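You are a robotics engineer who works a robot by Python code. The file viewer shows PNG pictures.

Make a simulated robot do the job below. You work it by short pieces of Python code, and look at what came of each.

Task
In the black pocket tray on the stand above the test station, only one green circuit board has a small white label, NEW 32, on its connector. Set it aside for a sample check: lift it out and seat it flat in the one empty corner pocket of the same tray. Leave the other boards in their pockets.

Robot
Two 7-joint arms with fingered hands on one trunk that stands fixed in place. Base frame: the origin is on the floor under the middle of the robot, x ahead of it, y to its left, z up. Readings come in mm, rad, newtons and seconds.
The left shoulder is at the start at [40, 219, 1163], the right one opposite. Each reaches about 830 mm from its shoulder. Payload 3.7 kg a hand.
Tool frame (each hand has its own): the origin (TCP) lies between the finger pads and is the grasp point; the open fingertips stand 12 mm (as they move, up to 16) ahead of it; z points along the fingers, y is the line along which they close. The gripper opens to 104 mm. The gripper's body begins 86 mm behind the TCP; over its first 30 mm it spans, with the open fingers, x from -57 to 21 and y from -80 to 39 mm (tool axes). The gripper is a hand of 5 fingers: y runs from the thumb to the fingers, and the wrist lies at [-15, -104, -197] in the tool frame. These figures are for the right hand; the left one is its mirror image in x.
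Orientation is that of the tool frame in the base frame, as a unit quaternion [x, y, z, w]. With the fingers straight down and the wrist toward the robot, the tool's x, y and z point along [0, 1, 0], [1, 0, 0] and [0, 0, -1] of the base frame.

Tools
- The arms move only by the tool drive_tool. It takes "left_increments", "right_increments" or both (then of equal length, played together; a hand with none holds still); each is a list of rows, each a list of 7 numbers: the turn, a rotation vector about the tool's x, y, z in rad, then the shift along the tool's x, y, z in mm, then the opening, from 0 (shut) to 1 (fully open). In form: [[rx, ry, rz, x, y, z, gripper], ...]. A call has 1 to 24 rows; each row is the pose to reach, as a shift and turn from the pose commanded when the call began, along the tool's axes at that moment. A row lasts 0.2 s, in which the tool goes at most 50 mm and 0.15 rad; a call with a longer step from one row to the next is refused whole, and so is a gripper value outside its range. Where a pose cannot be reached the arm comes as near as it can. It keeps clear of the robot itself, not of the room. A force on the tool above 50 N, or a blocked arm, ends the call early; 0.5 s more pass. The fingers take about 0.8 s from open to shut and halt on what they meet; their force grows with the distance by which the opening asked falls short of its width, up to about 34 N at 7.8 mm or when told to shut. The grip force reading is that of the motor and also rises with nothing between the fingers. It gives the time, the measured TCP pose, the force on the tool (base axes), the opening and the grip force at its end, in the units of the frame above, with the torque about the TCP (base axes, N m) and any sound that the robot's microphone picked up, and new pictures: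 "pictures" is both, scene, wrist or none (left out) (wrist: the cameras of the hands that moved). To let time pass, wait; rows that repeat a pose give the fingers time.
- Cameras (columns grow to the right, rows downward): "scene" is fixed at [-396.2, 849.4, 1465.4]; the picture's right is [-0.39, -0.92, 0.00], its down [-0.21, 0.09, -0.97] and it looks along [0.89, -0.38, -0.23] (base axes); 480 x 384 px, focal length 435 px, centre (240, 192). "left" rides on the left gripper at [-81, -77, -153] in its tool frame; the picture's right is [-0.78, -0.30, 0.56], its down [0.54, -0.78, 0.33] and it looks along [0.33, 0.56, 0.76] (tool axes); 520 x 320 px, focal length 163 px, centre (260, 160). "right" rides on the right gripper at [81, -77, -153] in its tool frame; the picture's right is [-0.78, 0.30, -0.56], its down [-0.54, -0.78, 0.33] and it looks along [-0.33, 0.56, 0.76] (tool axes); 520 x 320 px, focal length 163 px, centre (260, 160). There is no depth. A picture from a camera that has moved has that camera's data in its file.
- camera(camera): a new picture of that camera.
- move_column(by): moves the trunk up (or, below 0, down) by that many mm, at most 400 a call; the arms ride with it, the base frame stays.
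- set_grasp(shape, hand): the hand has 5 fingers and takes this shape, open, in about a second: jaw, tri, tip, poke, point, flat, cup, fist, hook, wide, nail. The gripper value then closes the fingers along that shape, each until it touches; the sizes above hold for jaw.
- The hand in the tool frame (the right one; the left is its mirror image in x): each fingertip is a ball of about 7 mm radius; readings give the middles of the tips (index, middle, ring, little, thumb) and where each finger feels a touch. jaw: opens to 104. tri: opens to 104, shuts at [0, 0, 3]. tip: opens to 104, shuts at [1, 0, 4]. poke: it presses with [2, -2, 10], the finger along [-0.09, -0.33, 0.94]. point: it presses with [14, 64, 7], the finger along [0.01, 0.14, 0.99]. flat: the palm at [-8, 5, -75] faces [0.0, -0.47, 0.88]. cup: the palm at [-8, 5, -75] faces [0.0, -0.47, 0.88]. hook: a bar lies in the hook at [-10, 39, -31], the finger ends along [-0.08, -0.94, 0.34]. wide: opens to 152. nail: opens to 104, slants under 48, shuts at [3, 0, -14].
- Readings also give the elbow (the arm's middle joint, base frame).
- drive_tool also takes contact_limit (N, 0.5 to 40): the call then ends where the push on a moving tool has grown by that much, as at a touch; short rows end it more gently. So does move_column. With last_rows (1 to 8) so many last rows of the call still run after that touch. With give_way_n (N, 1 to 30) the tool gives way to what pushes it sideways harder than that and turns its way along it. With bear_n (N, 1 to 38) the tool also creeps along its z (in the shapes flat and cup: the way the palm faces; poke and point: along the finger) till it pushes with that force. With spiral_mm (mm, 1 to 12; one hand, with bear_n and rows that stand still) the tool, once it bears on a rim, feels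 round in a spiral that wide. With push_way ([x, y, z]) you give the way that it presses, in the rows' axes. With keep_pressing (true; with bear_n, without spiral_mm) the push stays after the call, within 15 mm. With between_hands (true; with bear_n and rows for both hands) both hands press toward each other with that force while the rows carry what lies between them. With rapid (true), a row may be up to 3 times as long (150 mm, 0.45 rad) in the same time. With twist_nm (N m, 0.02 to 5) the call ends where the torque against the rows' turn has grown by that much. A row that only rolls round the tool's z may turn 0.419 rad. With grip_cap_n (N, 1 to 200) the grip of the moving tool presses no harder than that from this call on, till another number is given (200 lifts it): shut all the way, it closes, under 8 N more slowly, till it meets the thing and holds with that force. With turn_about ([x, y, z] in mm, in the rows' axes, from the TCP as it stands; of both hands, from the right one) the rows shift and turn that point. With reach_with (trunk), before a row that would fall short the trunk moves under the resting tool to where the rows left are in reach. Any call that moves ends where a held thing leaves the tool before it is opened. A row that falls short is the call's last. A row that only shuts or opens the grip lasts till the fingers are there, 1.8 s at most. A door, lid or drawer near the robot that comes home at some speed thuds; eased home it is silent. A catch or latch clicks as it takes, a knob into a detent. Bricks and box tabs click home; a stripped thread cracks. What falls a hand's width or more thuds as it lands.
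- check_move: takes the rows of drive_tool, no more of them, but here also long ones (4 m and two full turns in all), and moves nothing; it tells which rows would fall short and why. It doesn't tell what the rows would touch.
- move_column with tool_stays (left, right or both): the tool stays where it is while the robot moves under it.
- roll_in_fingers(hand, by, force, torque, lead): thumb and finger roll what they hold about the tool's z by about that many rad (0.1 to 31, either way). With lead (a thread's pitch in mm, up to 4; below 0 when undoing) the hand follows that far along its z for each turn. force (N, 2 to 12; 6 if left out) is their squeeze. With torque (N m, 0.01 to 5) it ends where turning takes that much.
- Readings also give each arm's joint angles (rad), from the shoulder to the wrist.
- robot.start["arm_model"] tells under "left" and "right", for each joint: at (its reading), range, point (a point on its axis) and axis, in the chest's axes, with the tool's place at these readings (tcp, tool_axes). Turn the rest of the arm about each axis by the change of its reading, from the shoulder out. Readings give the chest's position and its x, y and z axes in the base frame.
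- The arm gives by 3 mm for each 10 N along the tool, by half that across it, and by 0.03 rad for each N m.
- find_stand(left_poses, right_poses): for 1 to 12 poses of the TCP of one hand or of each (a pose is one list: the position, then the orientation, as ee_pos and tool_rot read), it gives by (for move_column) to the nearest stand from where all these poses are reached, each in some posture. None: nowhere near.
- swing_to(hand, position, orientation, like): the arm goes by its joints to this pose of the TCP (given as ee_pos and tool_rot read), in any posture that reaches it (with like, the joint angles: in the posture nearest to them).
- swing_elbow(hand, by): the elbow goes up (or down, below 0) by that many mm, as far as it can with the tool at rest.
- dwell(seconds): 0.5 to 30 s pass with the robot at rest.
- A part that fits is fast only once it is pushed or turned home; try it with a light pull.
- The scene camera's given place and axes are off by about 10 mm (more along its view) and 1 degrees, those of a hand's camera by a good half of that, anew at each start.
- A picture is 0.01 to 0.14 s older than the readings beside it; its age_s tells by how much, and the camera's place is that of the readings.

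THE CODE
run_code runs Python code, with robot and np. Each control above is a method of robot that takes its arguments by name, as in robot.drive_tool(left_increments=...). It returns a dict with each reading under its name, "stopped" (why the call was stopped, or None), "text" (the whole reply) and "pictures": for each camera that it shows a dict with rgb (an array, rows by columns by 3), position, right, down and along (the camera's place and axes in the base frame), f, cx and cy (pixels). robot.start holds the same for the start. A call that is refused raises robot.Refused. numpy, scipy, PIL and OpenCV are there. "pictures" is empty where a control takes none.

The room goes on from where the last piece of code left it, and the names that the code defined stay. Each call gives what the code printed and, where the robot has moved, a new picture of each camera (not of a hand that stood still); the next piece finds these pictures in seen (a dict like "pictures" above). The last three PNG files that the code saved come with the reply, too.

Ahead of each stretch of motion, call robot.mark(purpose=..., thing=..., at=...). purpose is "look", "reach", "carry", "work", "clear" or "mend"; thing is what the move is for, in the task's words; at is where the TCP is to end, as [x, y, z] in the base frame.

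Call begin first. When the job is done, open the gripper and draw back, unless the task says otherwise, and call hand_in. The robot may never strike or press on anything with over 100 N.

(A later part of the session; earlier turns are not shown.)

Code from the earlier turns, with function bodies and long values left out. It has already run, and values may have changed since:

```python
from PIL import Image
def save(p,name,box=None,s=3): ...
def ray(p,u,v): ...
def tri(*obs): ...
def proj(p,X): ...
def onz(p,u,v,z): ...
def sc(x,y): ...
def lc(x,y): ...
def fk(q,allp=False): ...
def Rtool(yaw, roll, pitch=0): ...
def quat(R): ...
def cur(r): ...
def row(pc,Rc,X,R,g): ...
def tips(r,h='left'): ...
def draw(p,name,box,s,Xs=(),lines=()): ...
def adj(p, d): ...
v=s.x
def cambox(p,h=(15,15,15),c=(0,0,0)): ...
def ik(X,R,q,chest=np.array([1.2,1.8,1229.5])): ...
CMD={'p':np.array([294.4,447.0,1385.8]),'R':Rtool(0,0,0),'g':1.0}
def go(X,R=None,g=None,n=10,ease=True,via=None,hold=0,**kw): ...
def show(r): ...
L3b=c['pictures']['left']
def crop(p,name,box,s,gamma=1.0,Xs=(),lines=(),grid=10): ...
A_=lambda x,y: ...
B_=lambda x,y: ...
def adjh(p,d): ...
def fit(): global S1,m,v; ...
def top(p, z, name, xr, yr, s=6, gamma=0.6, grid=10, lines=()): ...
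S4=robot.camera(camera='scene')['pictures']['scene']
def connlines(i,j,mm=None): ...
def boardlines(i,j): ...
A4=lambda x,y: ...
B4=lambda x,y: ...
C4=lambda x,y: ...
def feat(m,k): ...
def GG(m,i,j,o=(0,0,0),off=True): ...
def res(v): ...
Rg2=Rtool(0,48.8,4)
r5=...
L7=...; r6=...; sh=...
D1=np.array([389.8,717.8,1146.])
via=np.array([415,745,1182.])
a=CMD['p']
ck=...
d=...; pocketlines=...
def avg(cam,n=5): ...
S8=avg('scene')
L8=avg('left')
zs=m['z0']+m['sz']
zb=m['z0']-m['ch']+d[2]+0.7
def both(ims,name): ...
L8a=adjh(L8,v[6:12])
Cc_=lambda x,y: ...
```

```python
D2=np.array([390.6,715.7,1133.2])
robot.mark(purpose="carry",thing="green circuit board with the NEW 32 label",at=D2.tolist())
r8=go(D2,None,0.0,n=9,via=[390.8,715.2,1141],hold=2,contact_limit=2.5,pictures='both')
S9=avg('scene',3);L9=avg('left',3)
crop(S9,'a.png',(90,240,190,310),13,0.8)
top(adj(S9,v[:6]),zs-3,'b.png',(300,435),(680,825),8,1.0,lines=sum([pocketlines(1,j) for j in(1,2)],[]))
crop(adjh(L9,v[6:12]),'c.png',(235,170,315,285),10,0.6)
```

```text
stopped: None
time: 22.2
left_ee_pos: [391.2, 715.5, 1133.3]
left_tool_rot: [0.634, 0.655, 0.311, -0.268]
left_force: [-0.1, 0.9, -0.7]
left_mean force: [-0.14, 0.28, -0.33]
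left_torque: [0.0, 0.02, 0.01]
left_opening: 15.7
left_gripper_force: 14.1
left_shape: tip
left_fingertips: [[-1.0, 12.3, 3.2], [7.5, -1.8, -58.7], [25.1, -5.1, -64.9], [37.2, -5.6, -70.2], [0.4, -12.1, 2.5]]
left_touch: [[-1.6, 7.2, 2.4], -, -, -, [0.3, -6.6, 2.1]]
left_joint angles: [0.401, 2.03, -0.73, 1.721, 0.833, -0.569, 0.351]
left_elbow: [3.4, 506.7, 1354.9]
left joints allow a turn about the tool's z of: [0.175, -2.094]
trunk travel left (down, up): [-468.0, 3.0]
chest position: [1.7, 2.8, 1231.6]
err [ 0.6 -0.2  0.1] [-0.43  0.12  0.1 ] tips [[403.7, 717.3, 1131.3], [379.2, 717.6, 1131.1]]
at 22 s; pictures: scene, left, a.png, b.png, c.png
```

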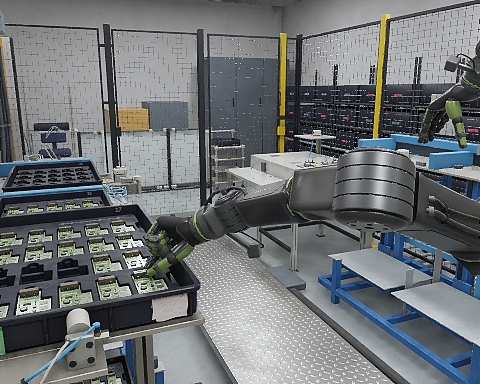

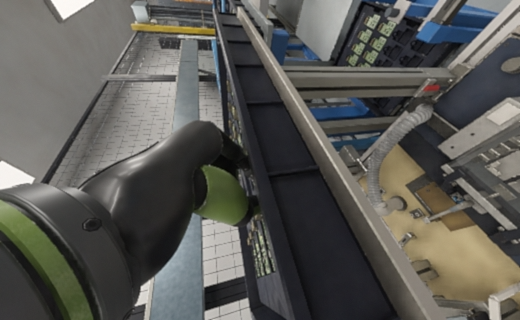

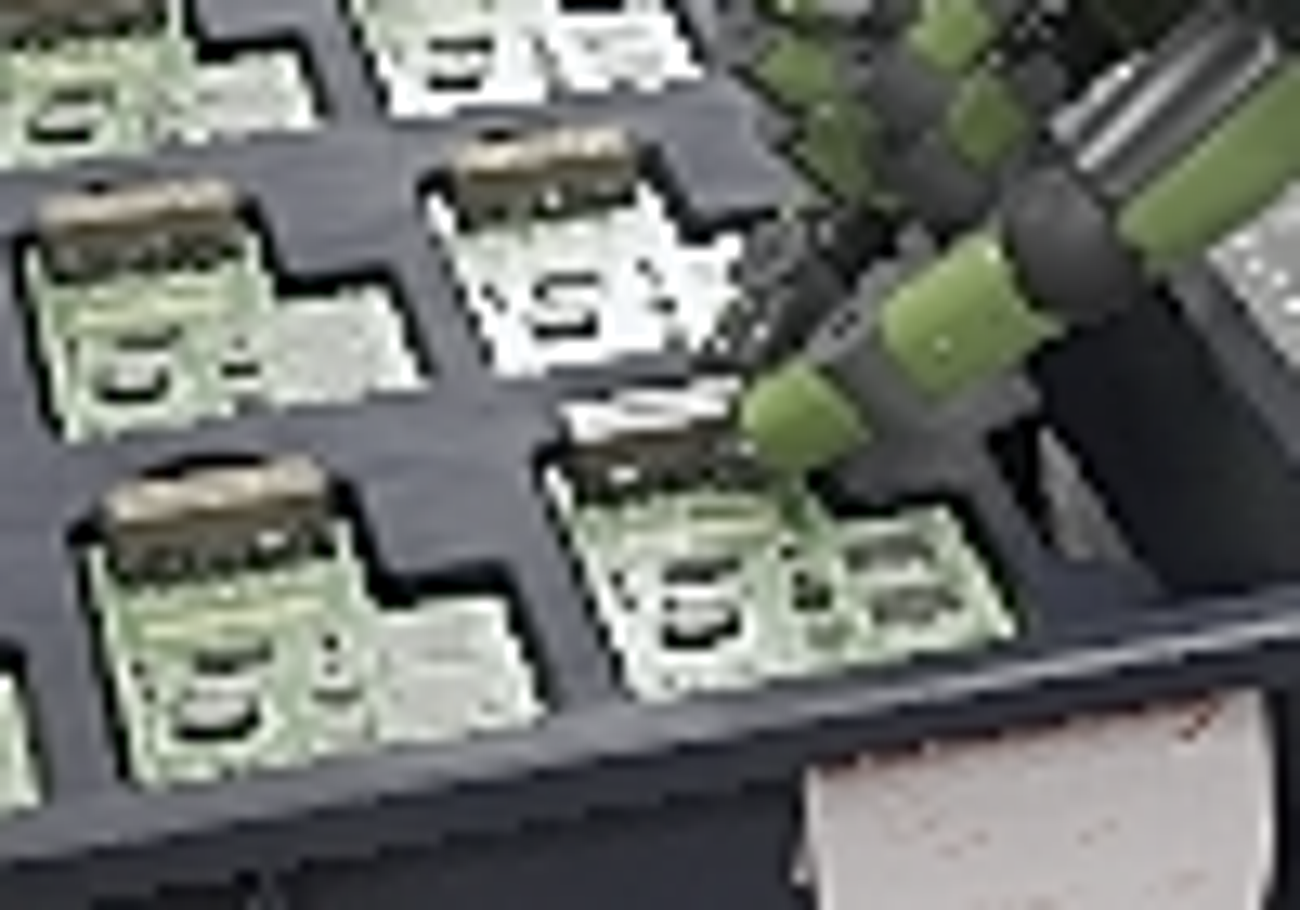

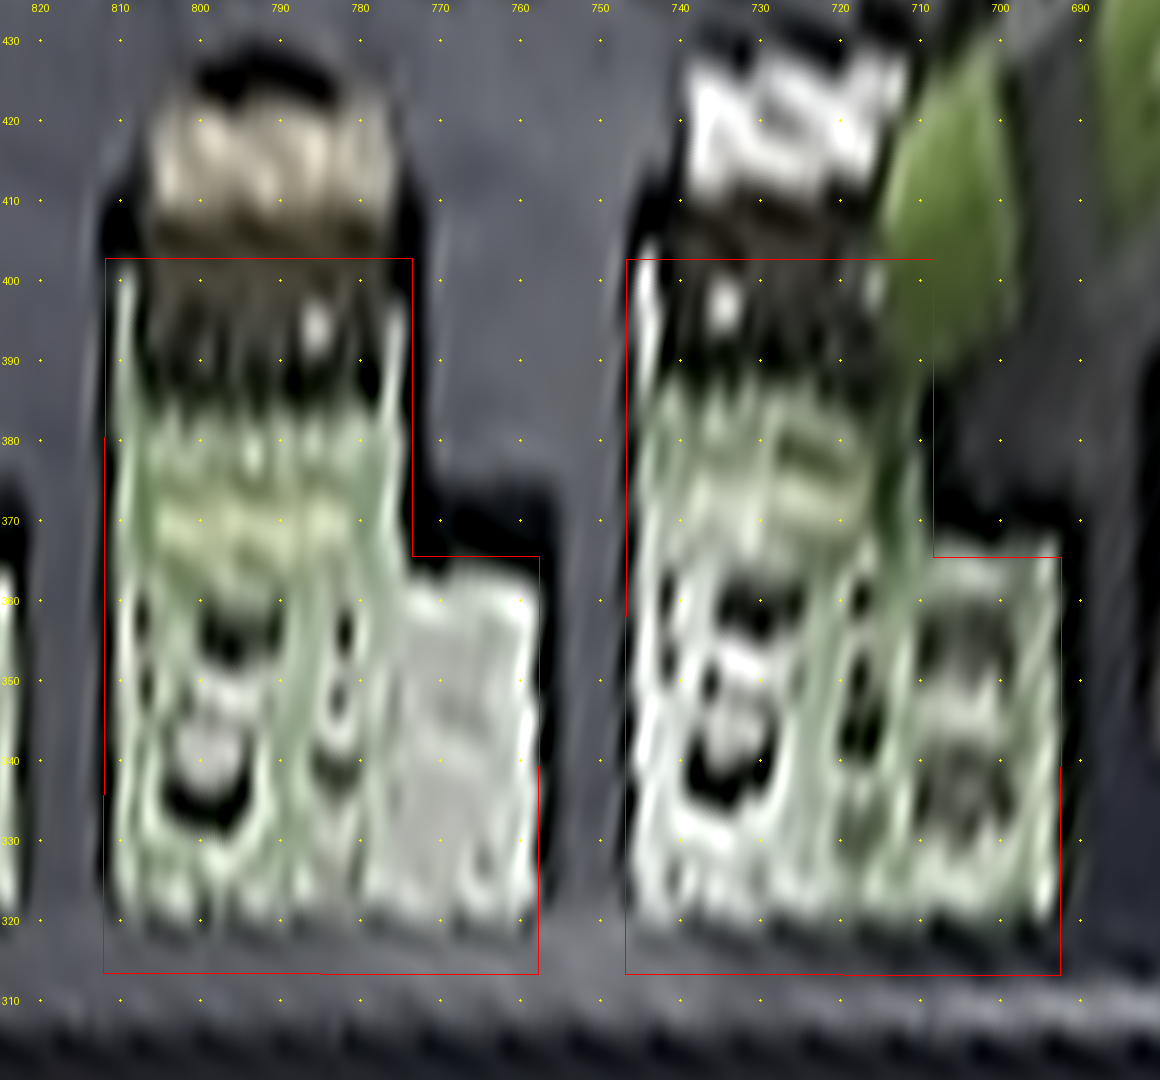

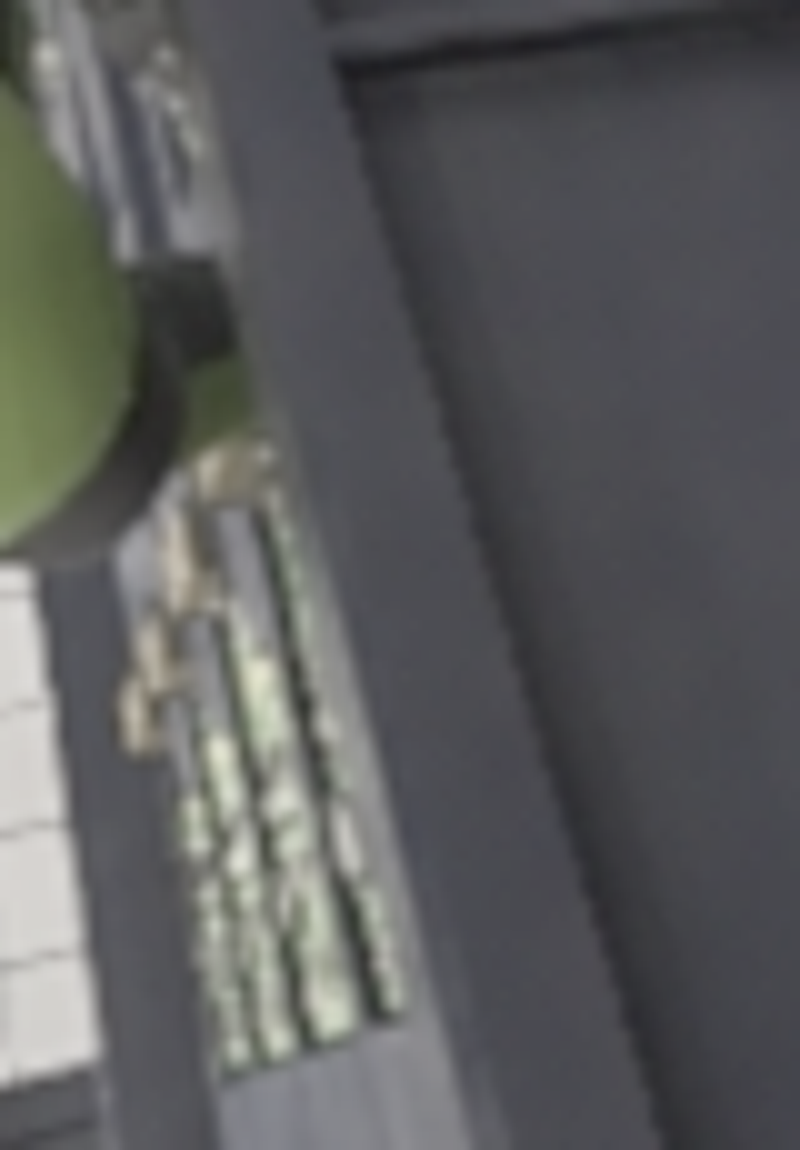

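```python
D3=CMD['p']+[-0.3,0,-1.3]
robot.mark(purpose="carry",thing="green circuit board with the NEW 32 label",at=D3.tolist())
r9=go(D3,None,0.0,n=2,contact_limit=2.5)
if np.linalg.norm(r9['left_force'])<5:
    D4=CMD['p']+[0,0,1.0]
    robot.mark(purpose="clear",thing="green circuit board with the NEW 32 label",at=D4.tolist())
    r10=go(D4,None,0.25,n=3)
S10=avg('scene',3)
crop(S10,'a.png',(90,240,190,310),13,0.8)
top(adj(S10,v[:6]),zs-3,'b.png',(300,435),(680,825),8,1.0,lines=sum([pocketlines(1,j) for j in(1,2)],[]))
```

```text
stopped: None
time: 22.8
left_ee_pos: [391.4, 716.0, 1133.2]
left_tool_rot: [0.633, 0.655, 0.313, -0.268]
left_force: [-0.4, -0.4, 1.2]
left_torque: [0.01, -0.01, -0.02]
left_opening: 15.6
left_gripper_force: 14.1
left_shape: tip
left_fingertips: [[-1.0, 12.3, 3.2], [7.5, -1.8, -58.7], [25.1, -5.1, -64.9], [37.2, -5.6, -70.2], [0.4, -12.1, 2.5]]
left_touch: [[-0.7, 7.6, 3.3], -, -, -, [-1.3, -5.4, 2.6]]
left_joint angles: [0.407, 2.028, -0.737, 1.723, 0.822, -0.569, 0.358]
left_elbow: [1.1, 509.1, 1357.9]
left joints allow a turn about the tool's z of: [0.175, -2.094]
trunk travel left (down, up): [-468.0, 3.0]
chest position: [1.7, 2.6, 1231.6]
err [1.1 0.3 1.3] [-0.24 -0.06  0.11] tips [[403.9, 717.8, 1131.2], [379.4, 718.1, 1131.0]]
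stopped: None
time: 24.3
left_ee_pos: [389.9, 715.2, 1133.5]
left_tool_rot: [0.632, 0.656, 0.313, -0.269]
left_force: [0.8, 0.6, -0.1]
left_torque: [0.0, 0.01, 0.04]
left_opening: 25.8
left_gripper_force: 0.1
left_shape: tip
left_fingertips: [[-0.8, 18.4, 3.9], [7.8, -3.7, -57.4], [25.7, -5.1, -64.0], [37.4, -6.3, -68.8], [0.4, -17.0, 1.5]]
left_joint angles: [0.407, 2.032, -0.738, 1.726, 0.827, -0.567, 0.356]
left_elbow: [3.0, 509.0, 1357.3]
left joints allow a turn about the tool's z of: [0.175, -2.094]
trunk travel left (down, up): [-468.0, 3.0]
chest position: [1.8, 2.8, 1231.6]
err [-0.4 -0.5  0.6] [-0.18 -0.05  0.29] tips [[408.5, 717.7, 1131.6], [373.0, 716.5, 1131.6]]
at 24 s; pictures: scene, left, a.png, b.png
```

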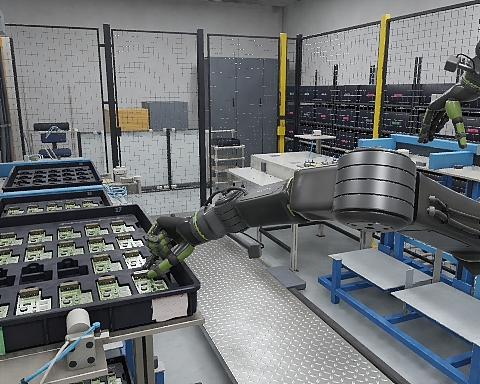

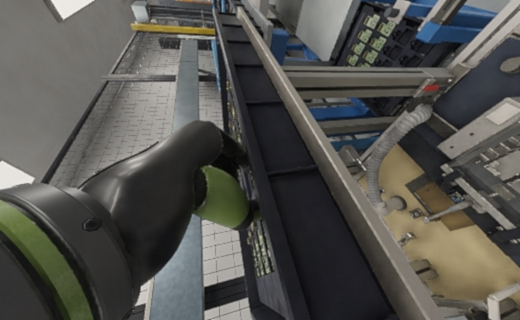

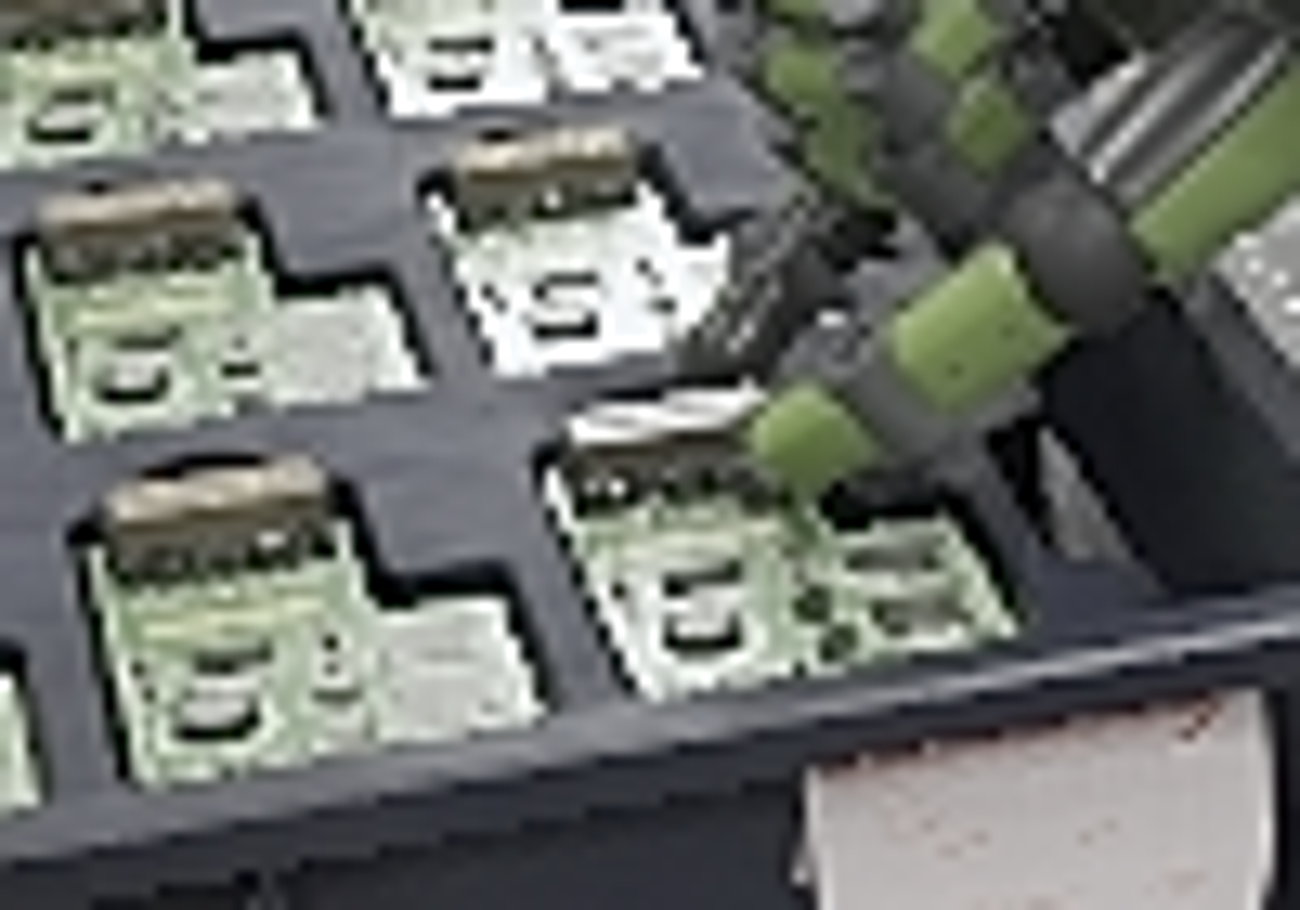

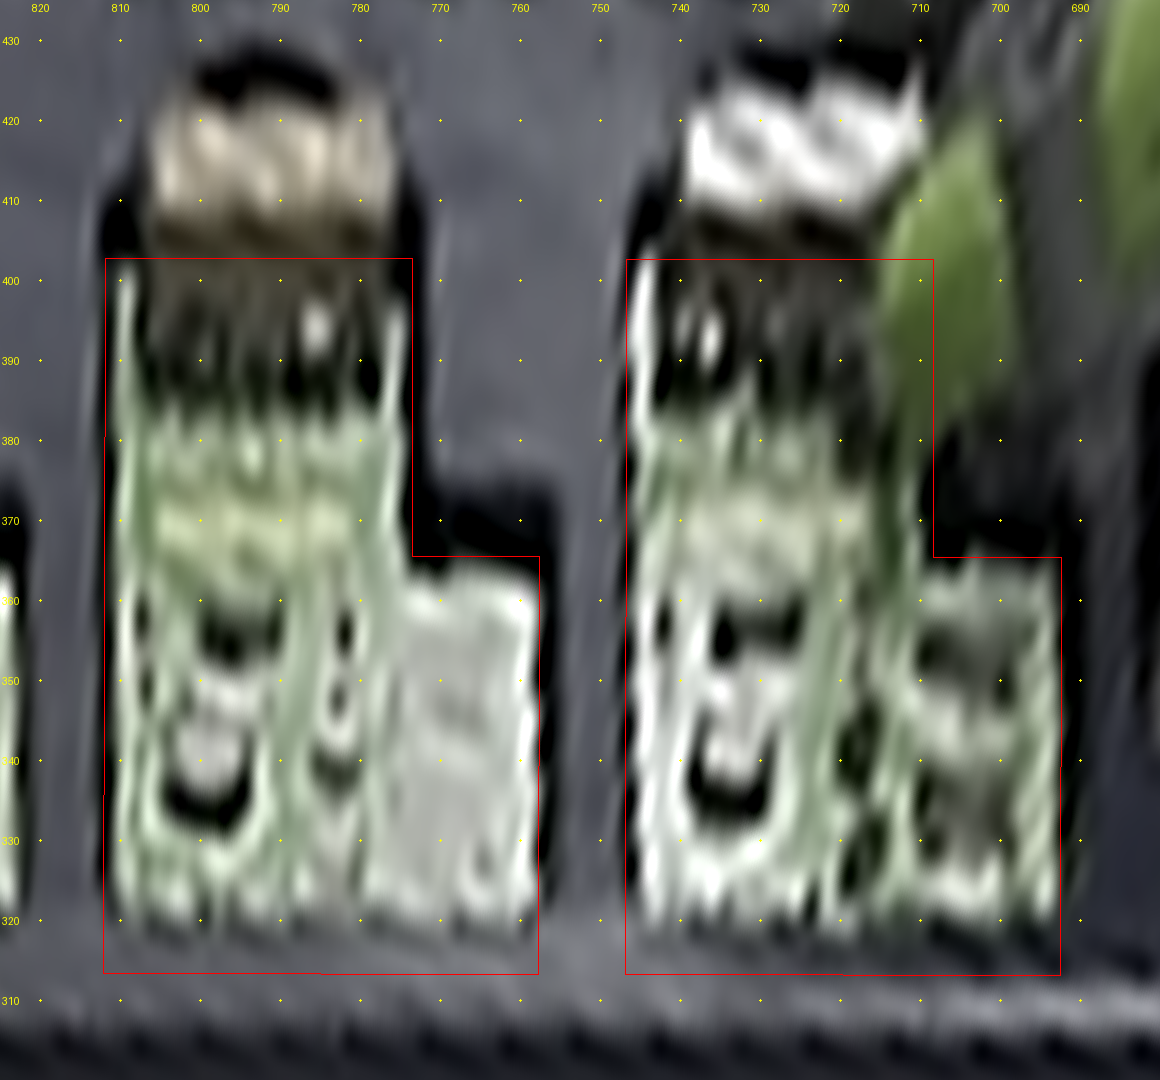

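```python
E=np.array([392,690,1240.])
ck=robot.check_move(left_increments=[row(CMD['p'],CMD['R'],E,Rtool(0,42,4),1)])['text'];print(ck)
if ck.startswith('every'):
    robot.mark(purpose="clear",thing="green circuit board with the NEW 32 label",at=E.tolist())
    r11=go(E,Rtool(0,42,4),1.0,n=9,via=[390.3,715.7,1195],pictures='both')
    S11=avg('scene',3);L11=avg('left',3)
    crop(S11,'a.png',(0,195,210,330),7,0.8)
    top(adjh(L11,v[6:12]),zs-3,'b.png',(295,550),(670,890),5,0.7,lines=sum([pocketlines(i,j) for i in(1,2) for j in(1,2,3)],[]))
    crop(L11,'c.png',(240,20,440,320),4,0.7)
```

```text
every row is in reach
left fingertips at the last pose, as now bent (base frame): [[410.0, 691.0, 1239.0], [386.0, 658.0, 1288.0], [383.0, 666.0, 1304.0], [381.0, 671.0, 1316.0], [375.0, 691.0, 1238.0]]
stopped: None
time: 26.6
left_ee_pos: [391.1, 690.6, 1240.9]
left_tool_rot: [0.653, 0.667, 0.275, -0.231]
left_force: [-0.3, 0.2, 0.5]
left_torque: [0.01, 0.01, -0.01]
left_opening: 92.7
left_gripper_force: 0.0
left_shape: tip
left_fingertips: [[-0.6, 55.7, 3.9], [8.3, -3.9, -47.6], [25.2, -7.0, -55.9], [37.0, -7.4, -62.1], [-0.6, -58.8, 1.3]]
left_joint angles: [0.3, 2.257, -0.515, 1.62, 1.573, -0.59, -0.131]
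left_elbow: [2.1, 470.1, 1422.5]
left joints allow a turn about the tool's z of: [2.443, 0.0]
trunk travel left (down, up): [-468.0, 3.0]
chest position: [1.9, 1.8, 1232.0]
err [-0.9  0.6  0.9] [-0.05  0.26 -0.22] tips [[446.9, 692.5, 1241.2], [332.5, 691.2, 1235.7]]
at 28 s; pictures: scene, left, a.png, b.png, c.png
```

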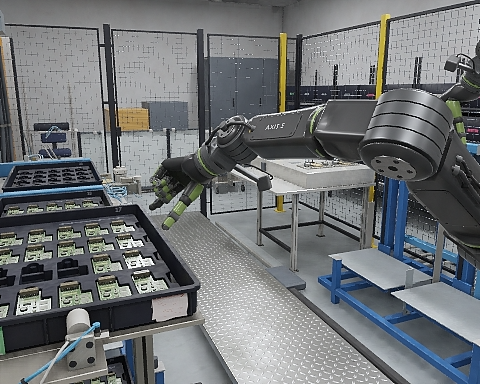

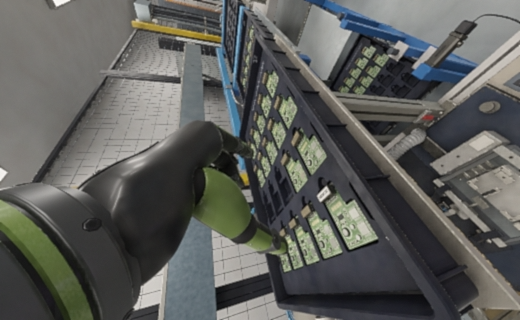

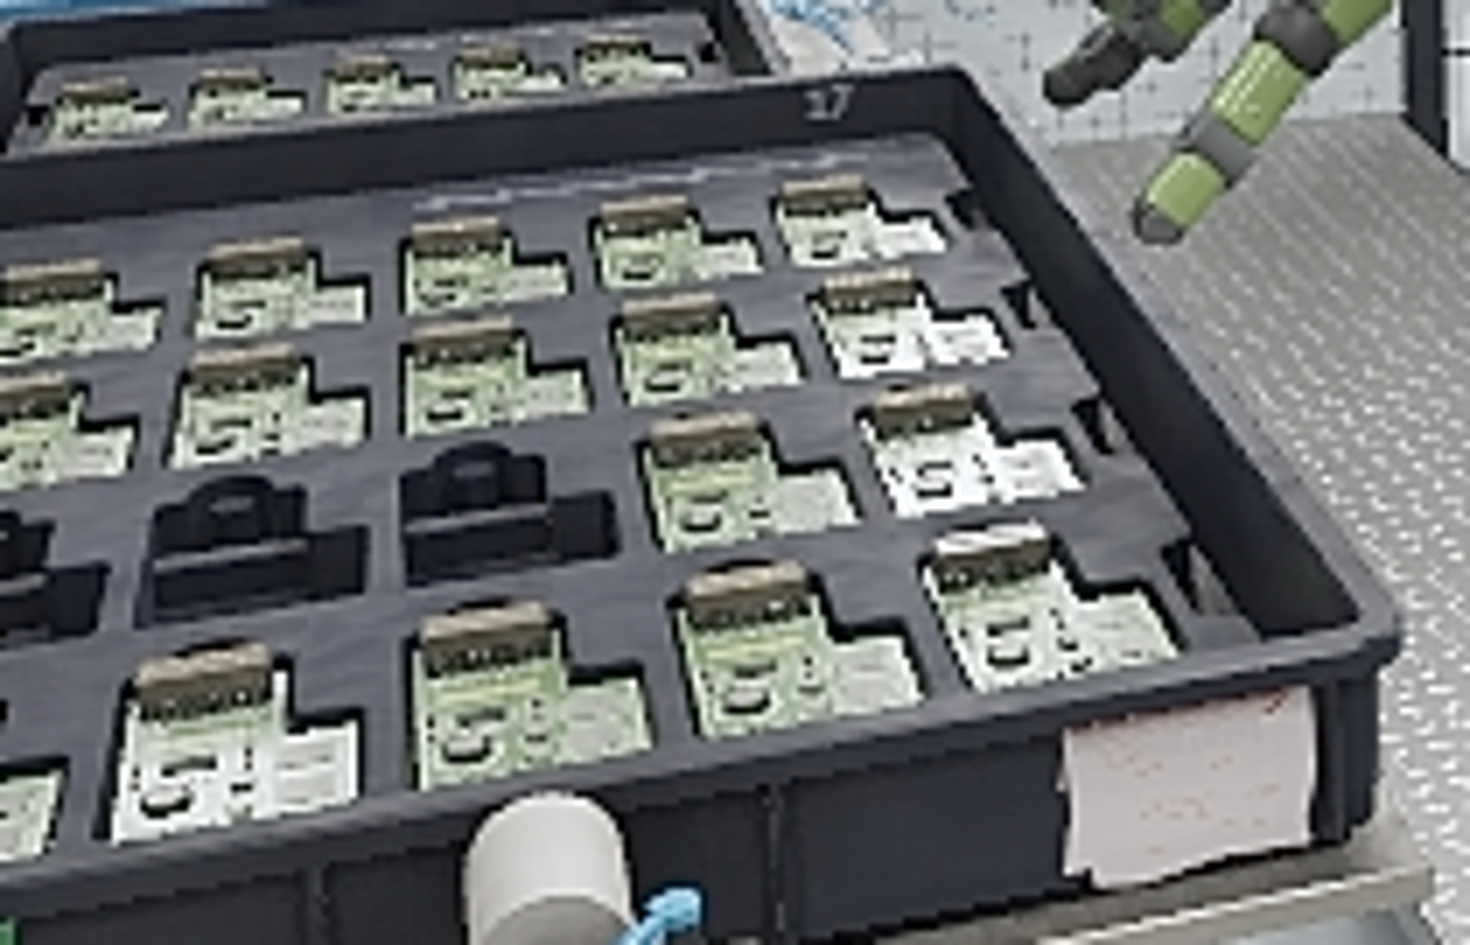

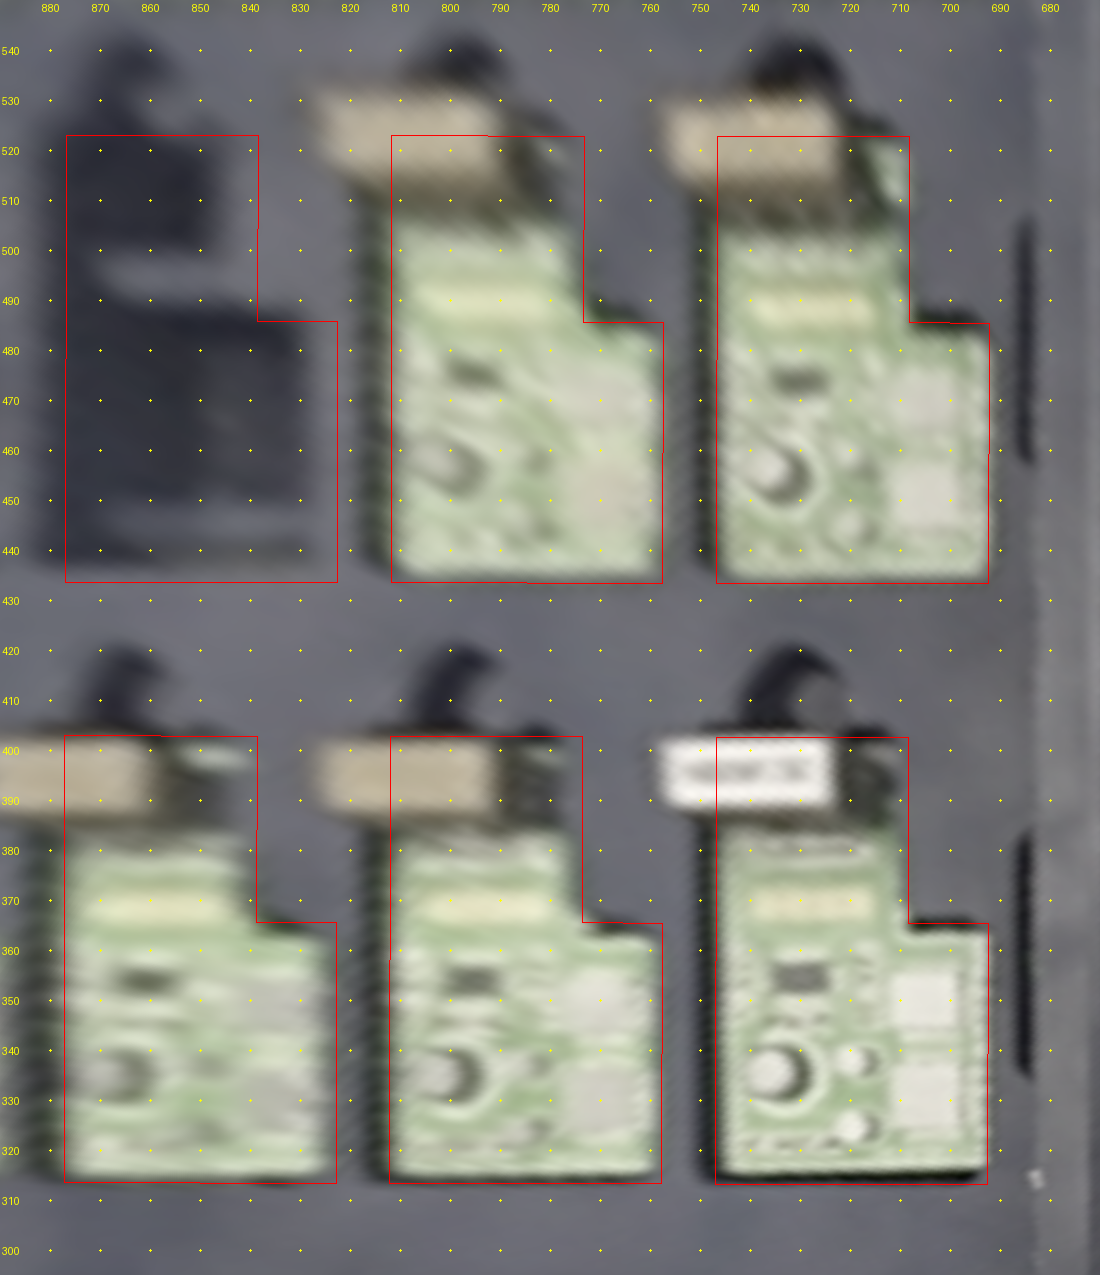

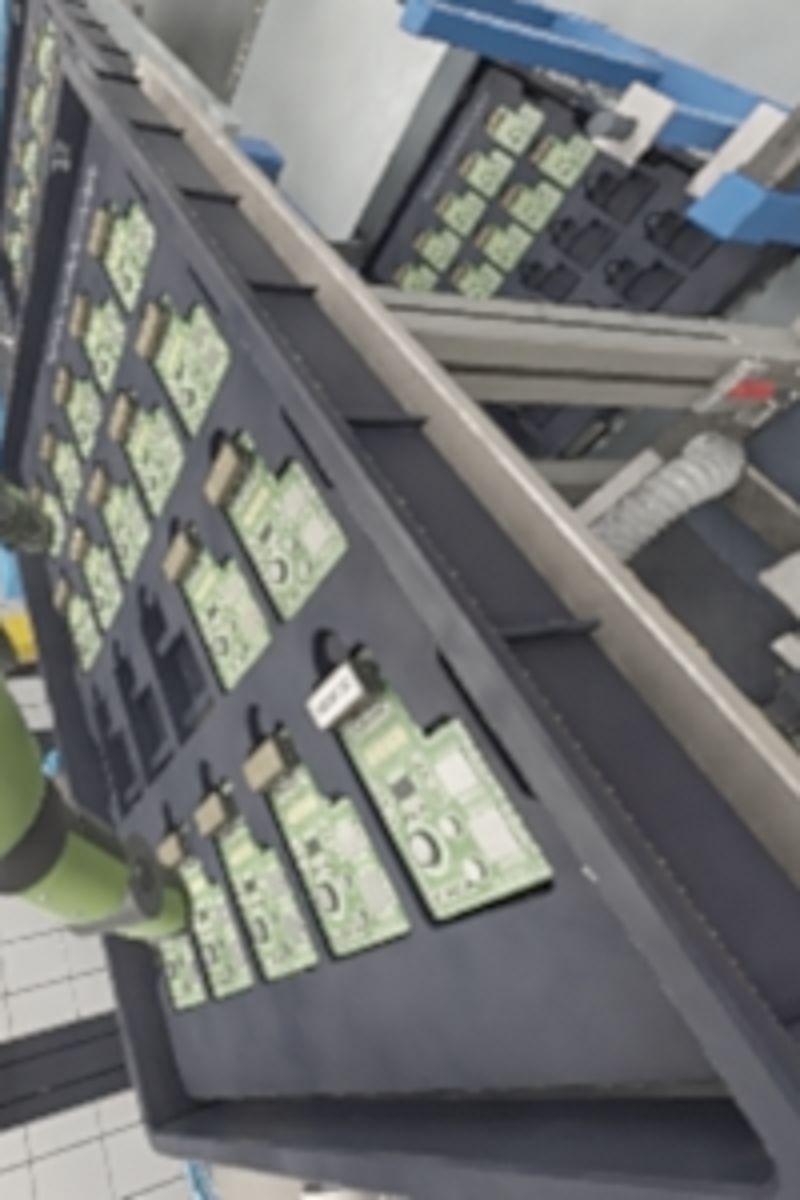

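Request:
hand_in()

```text
Handed in.
```

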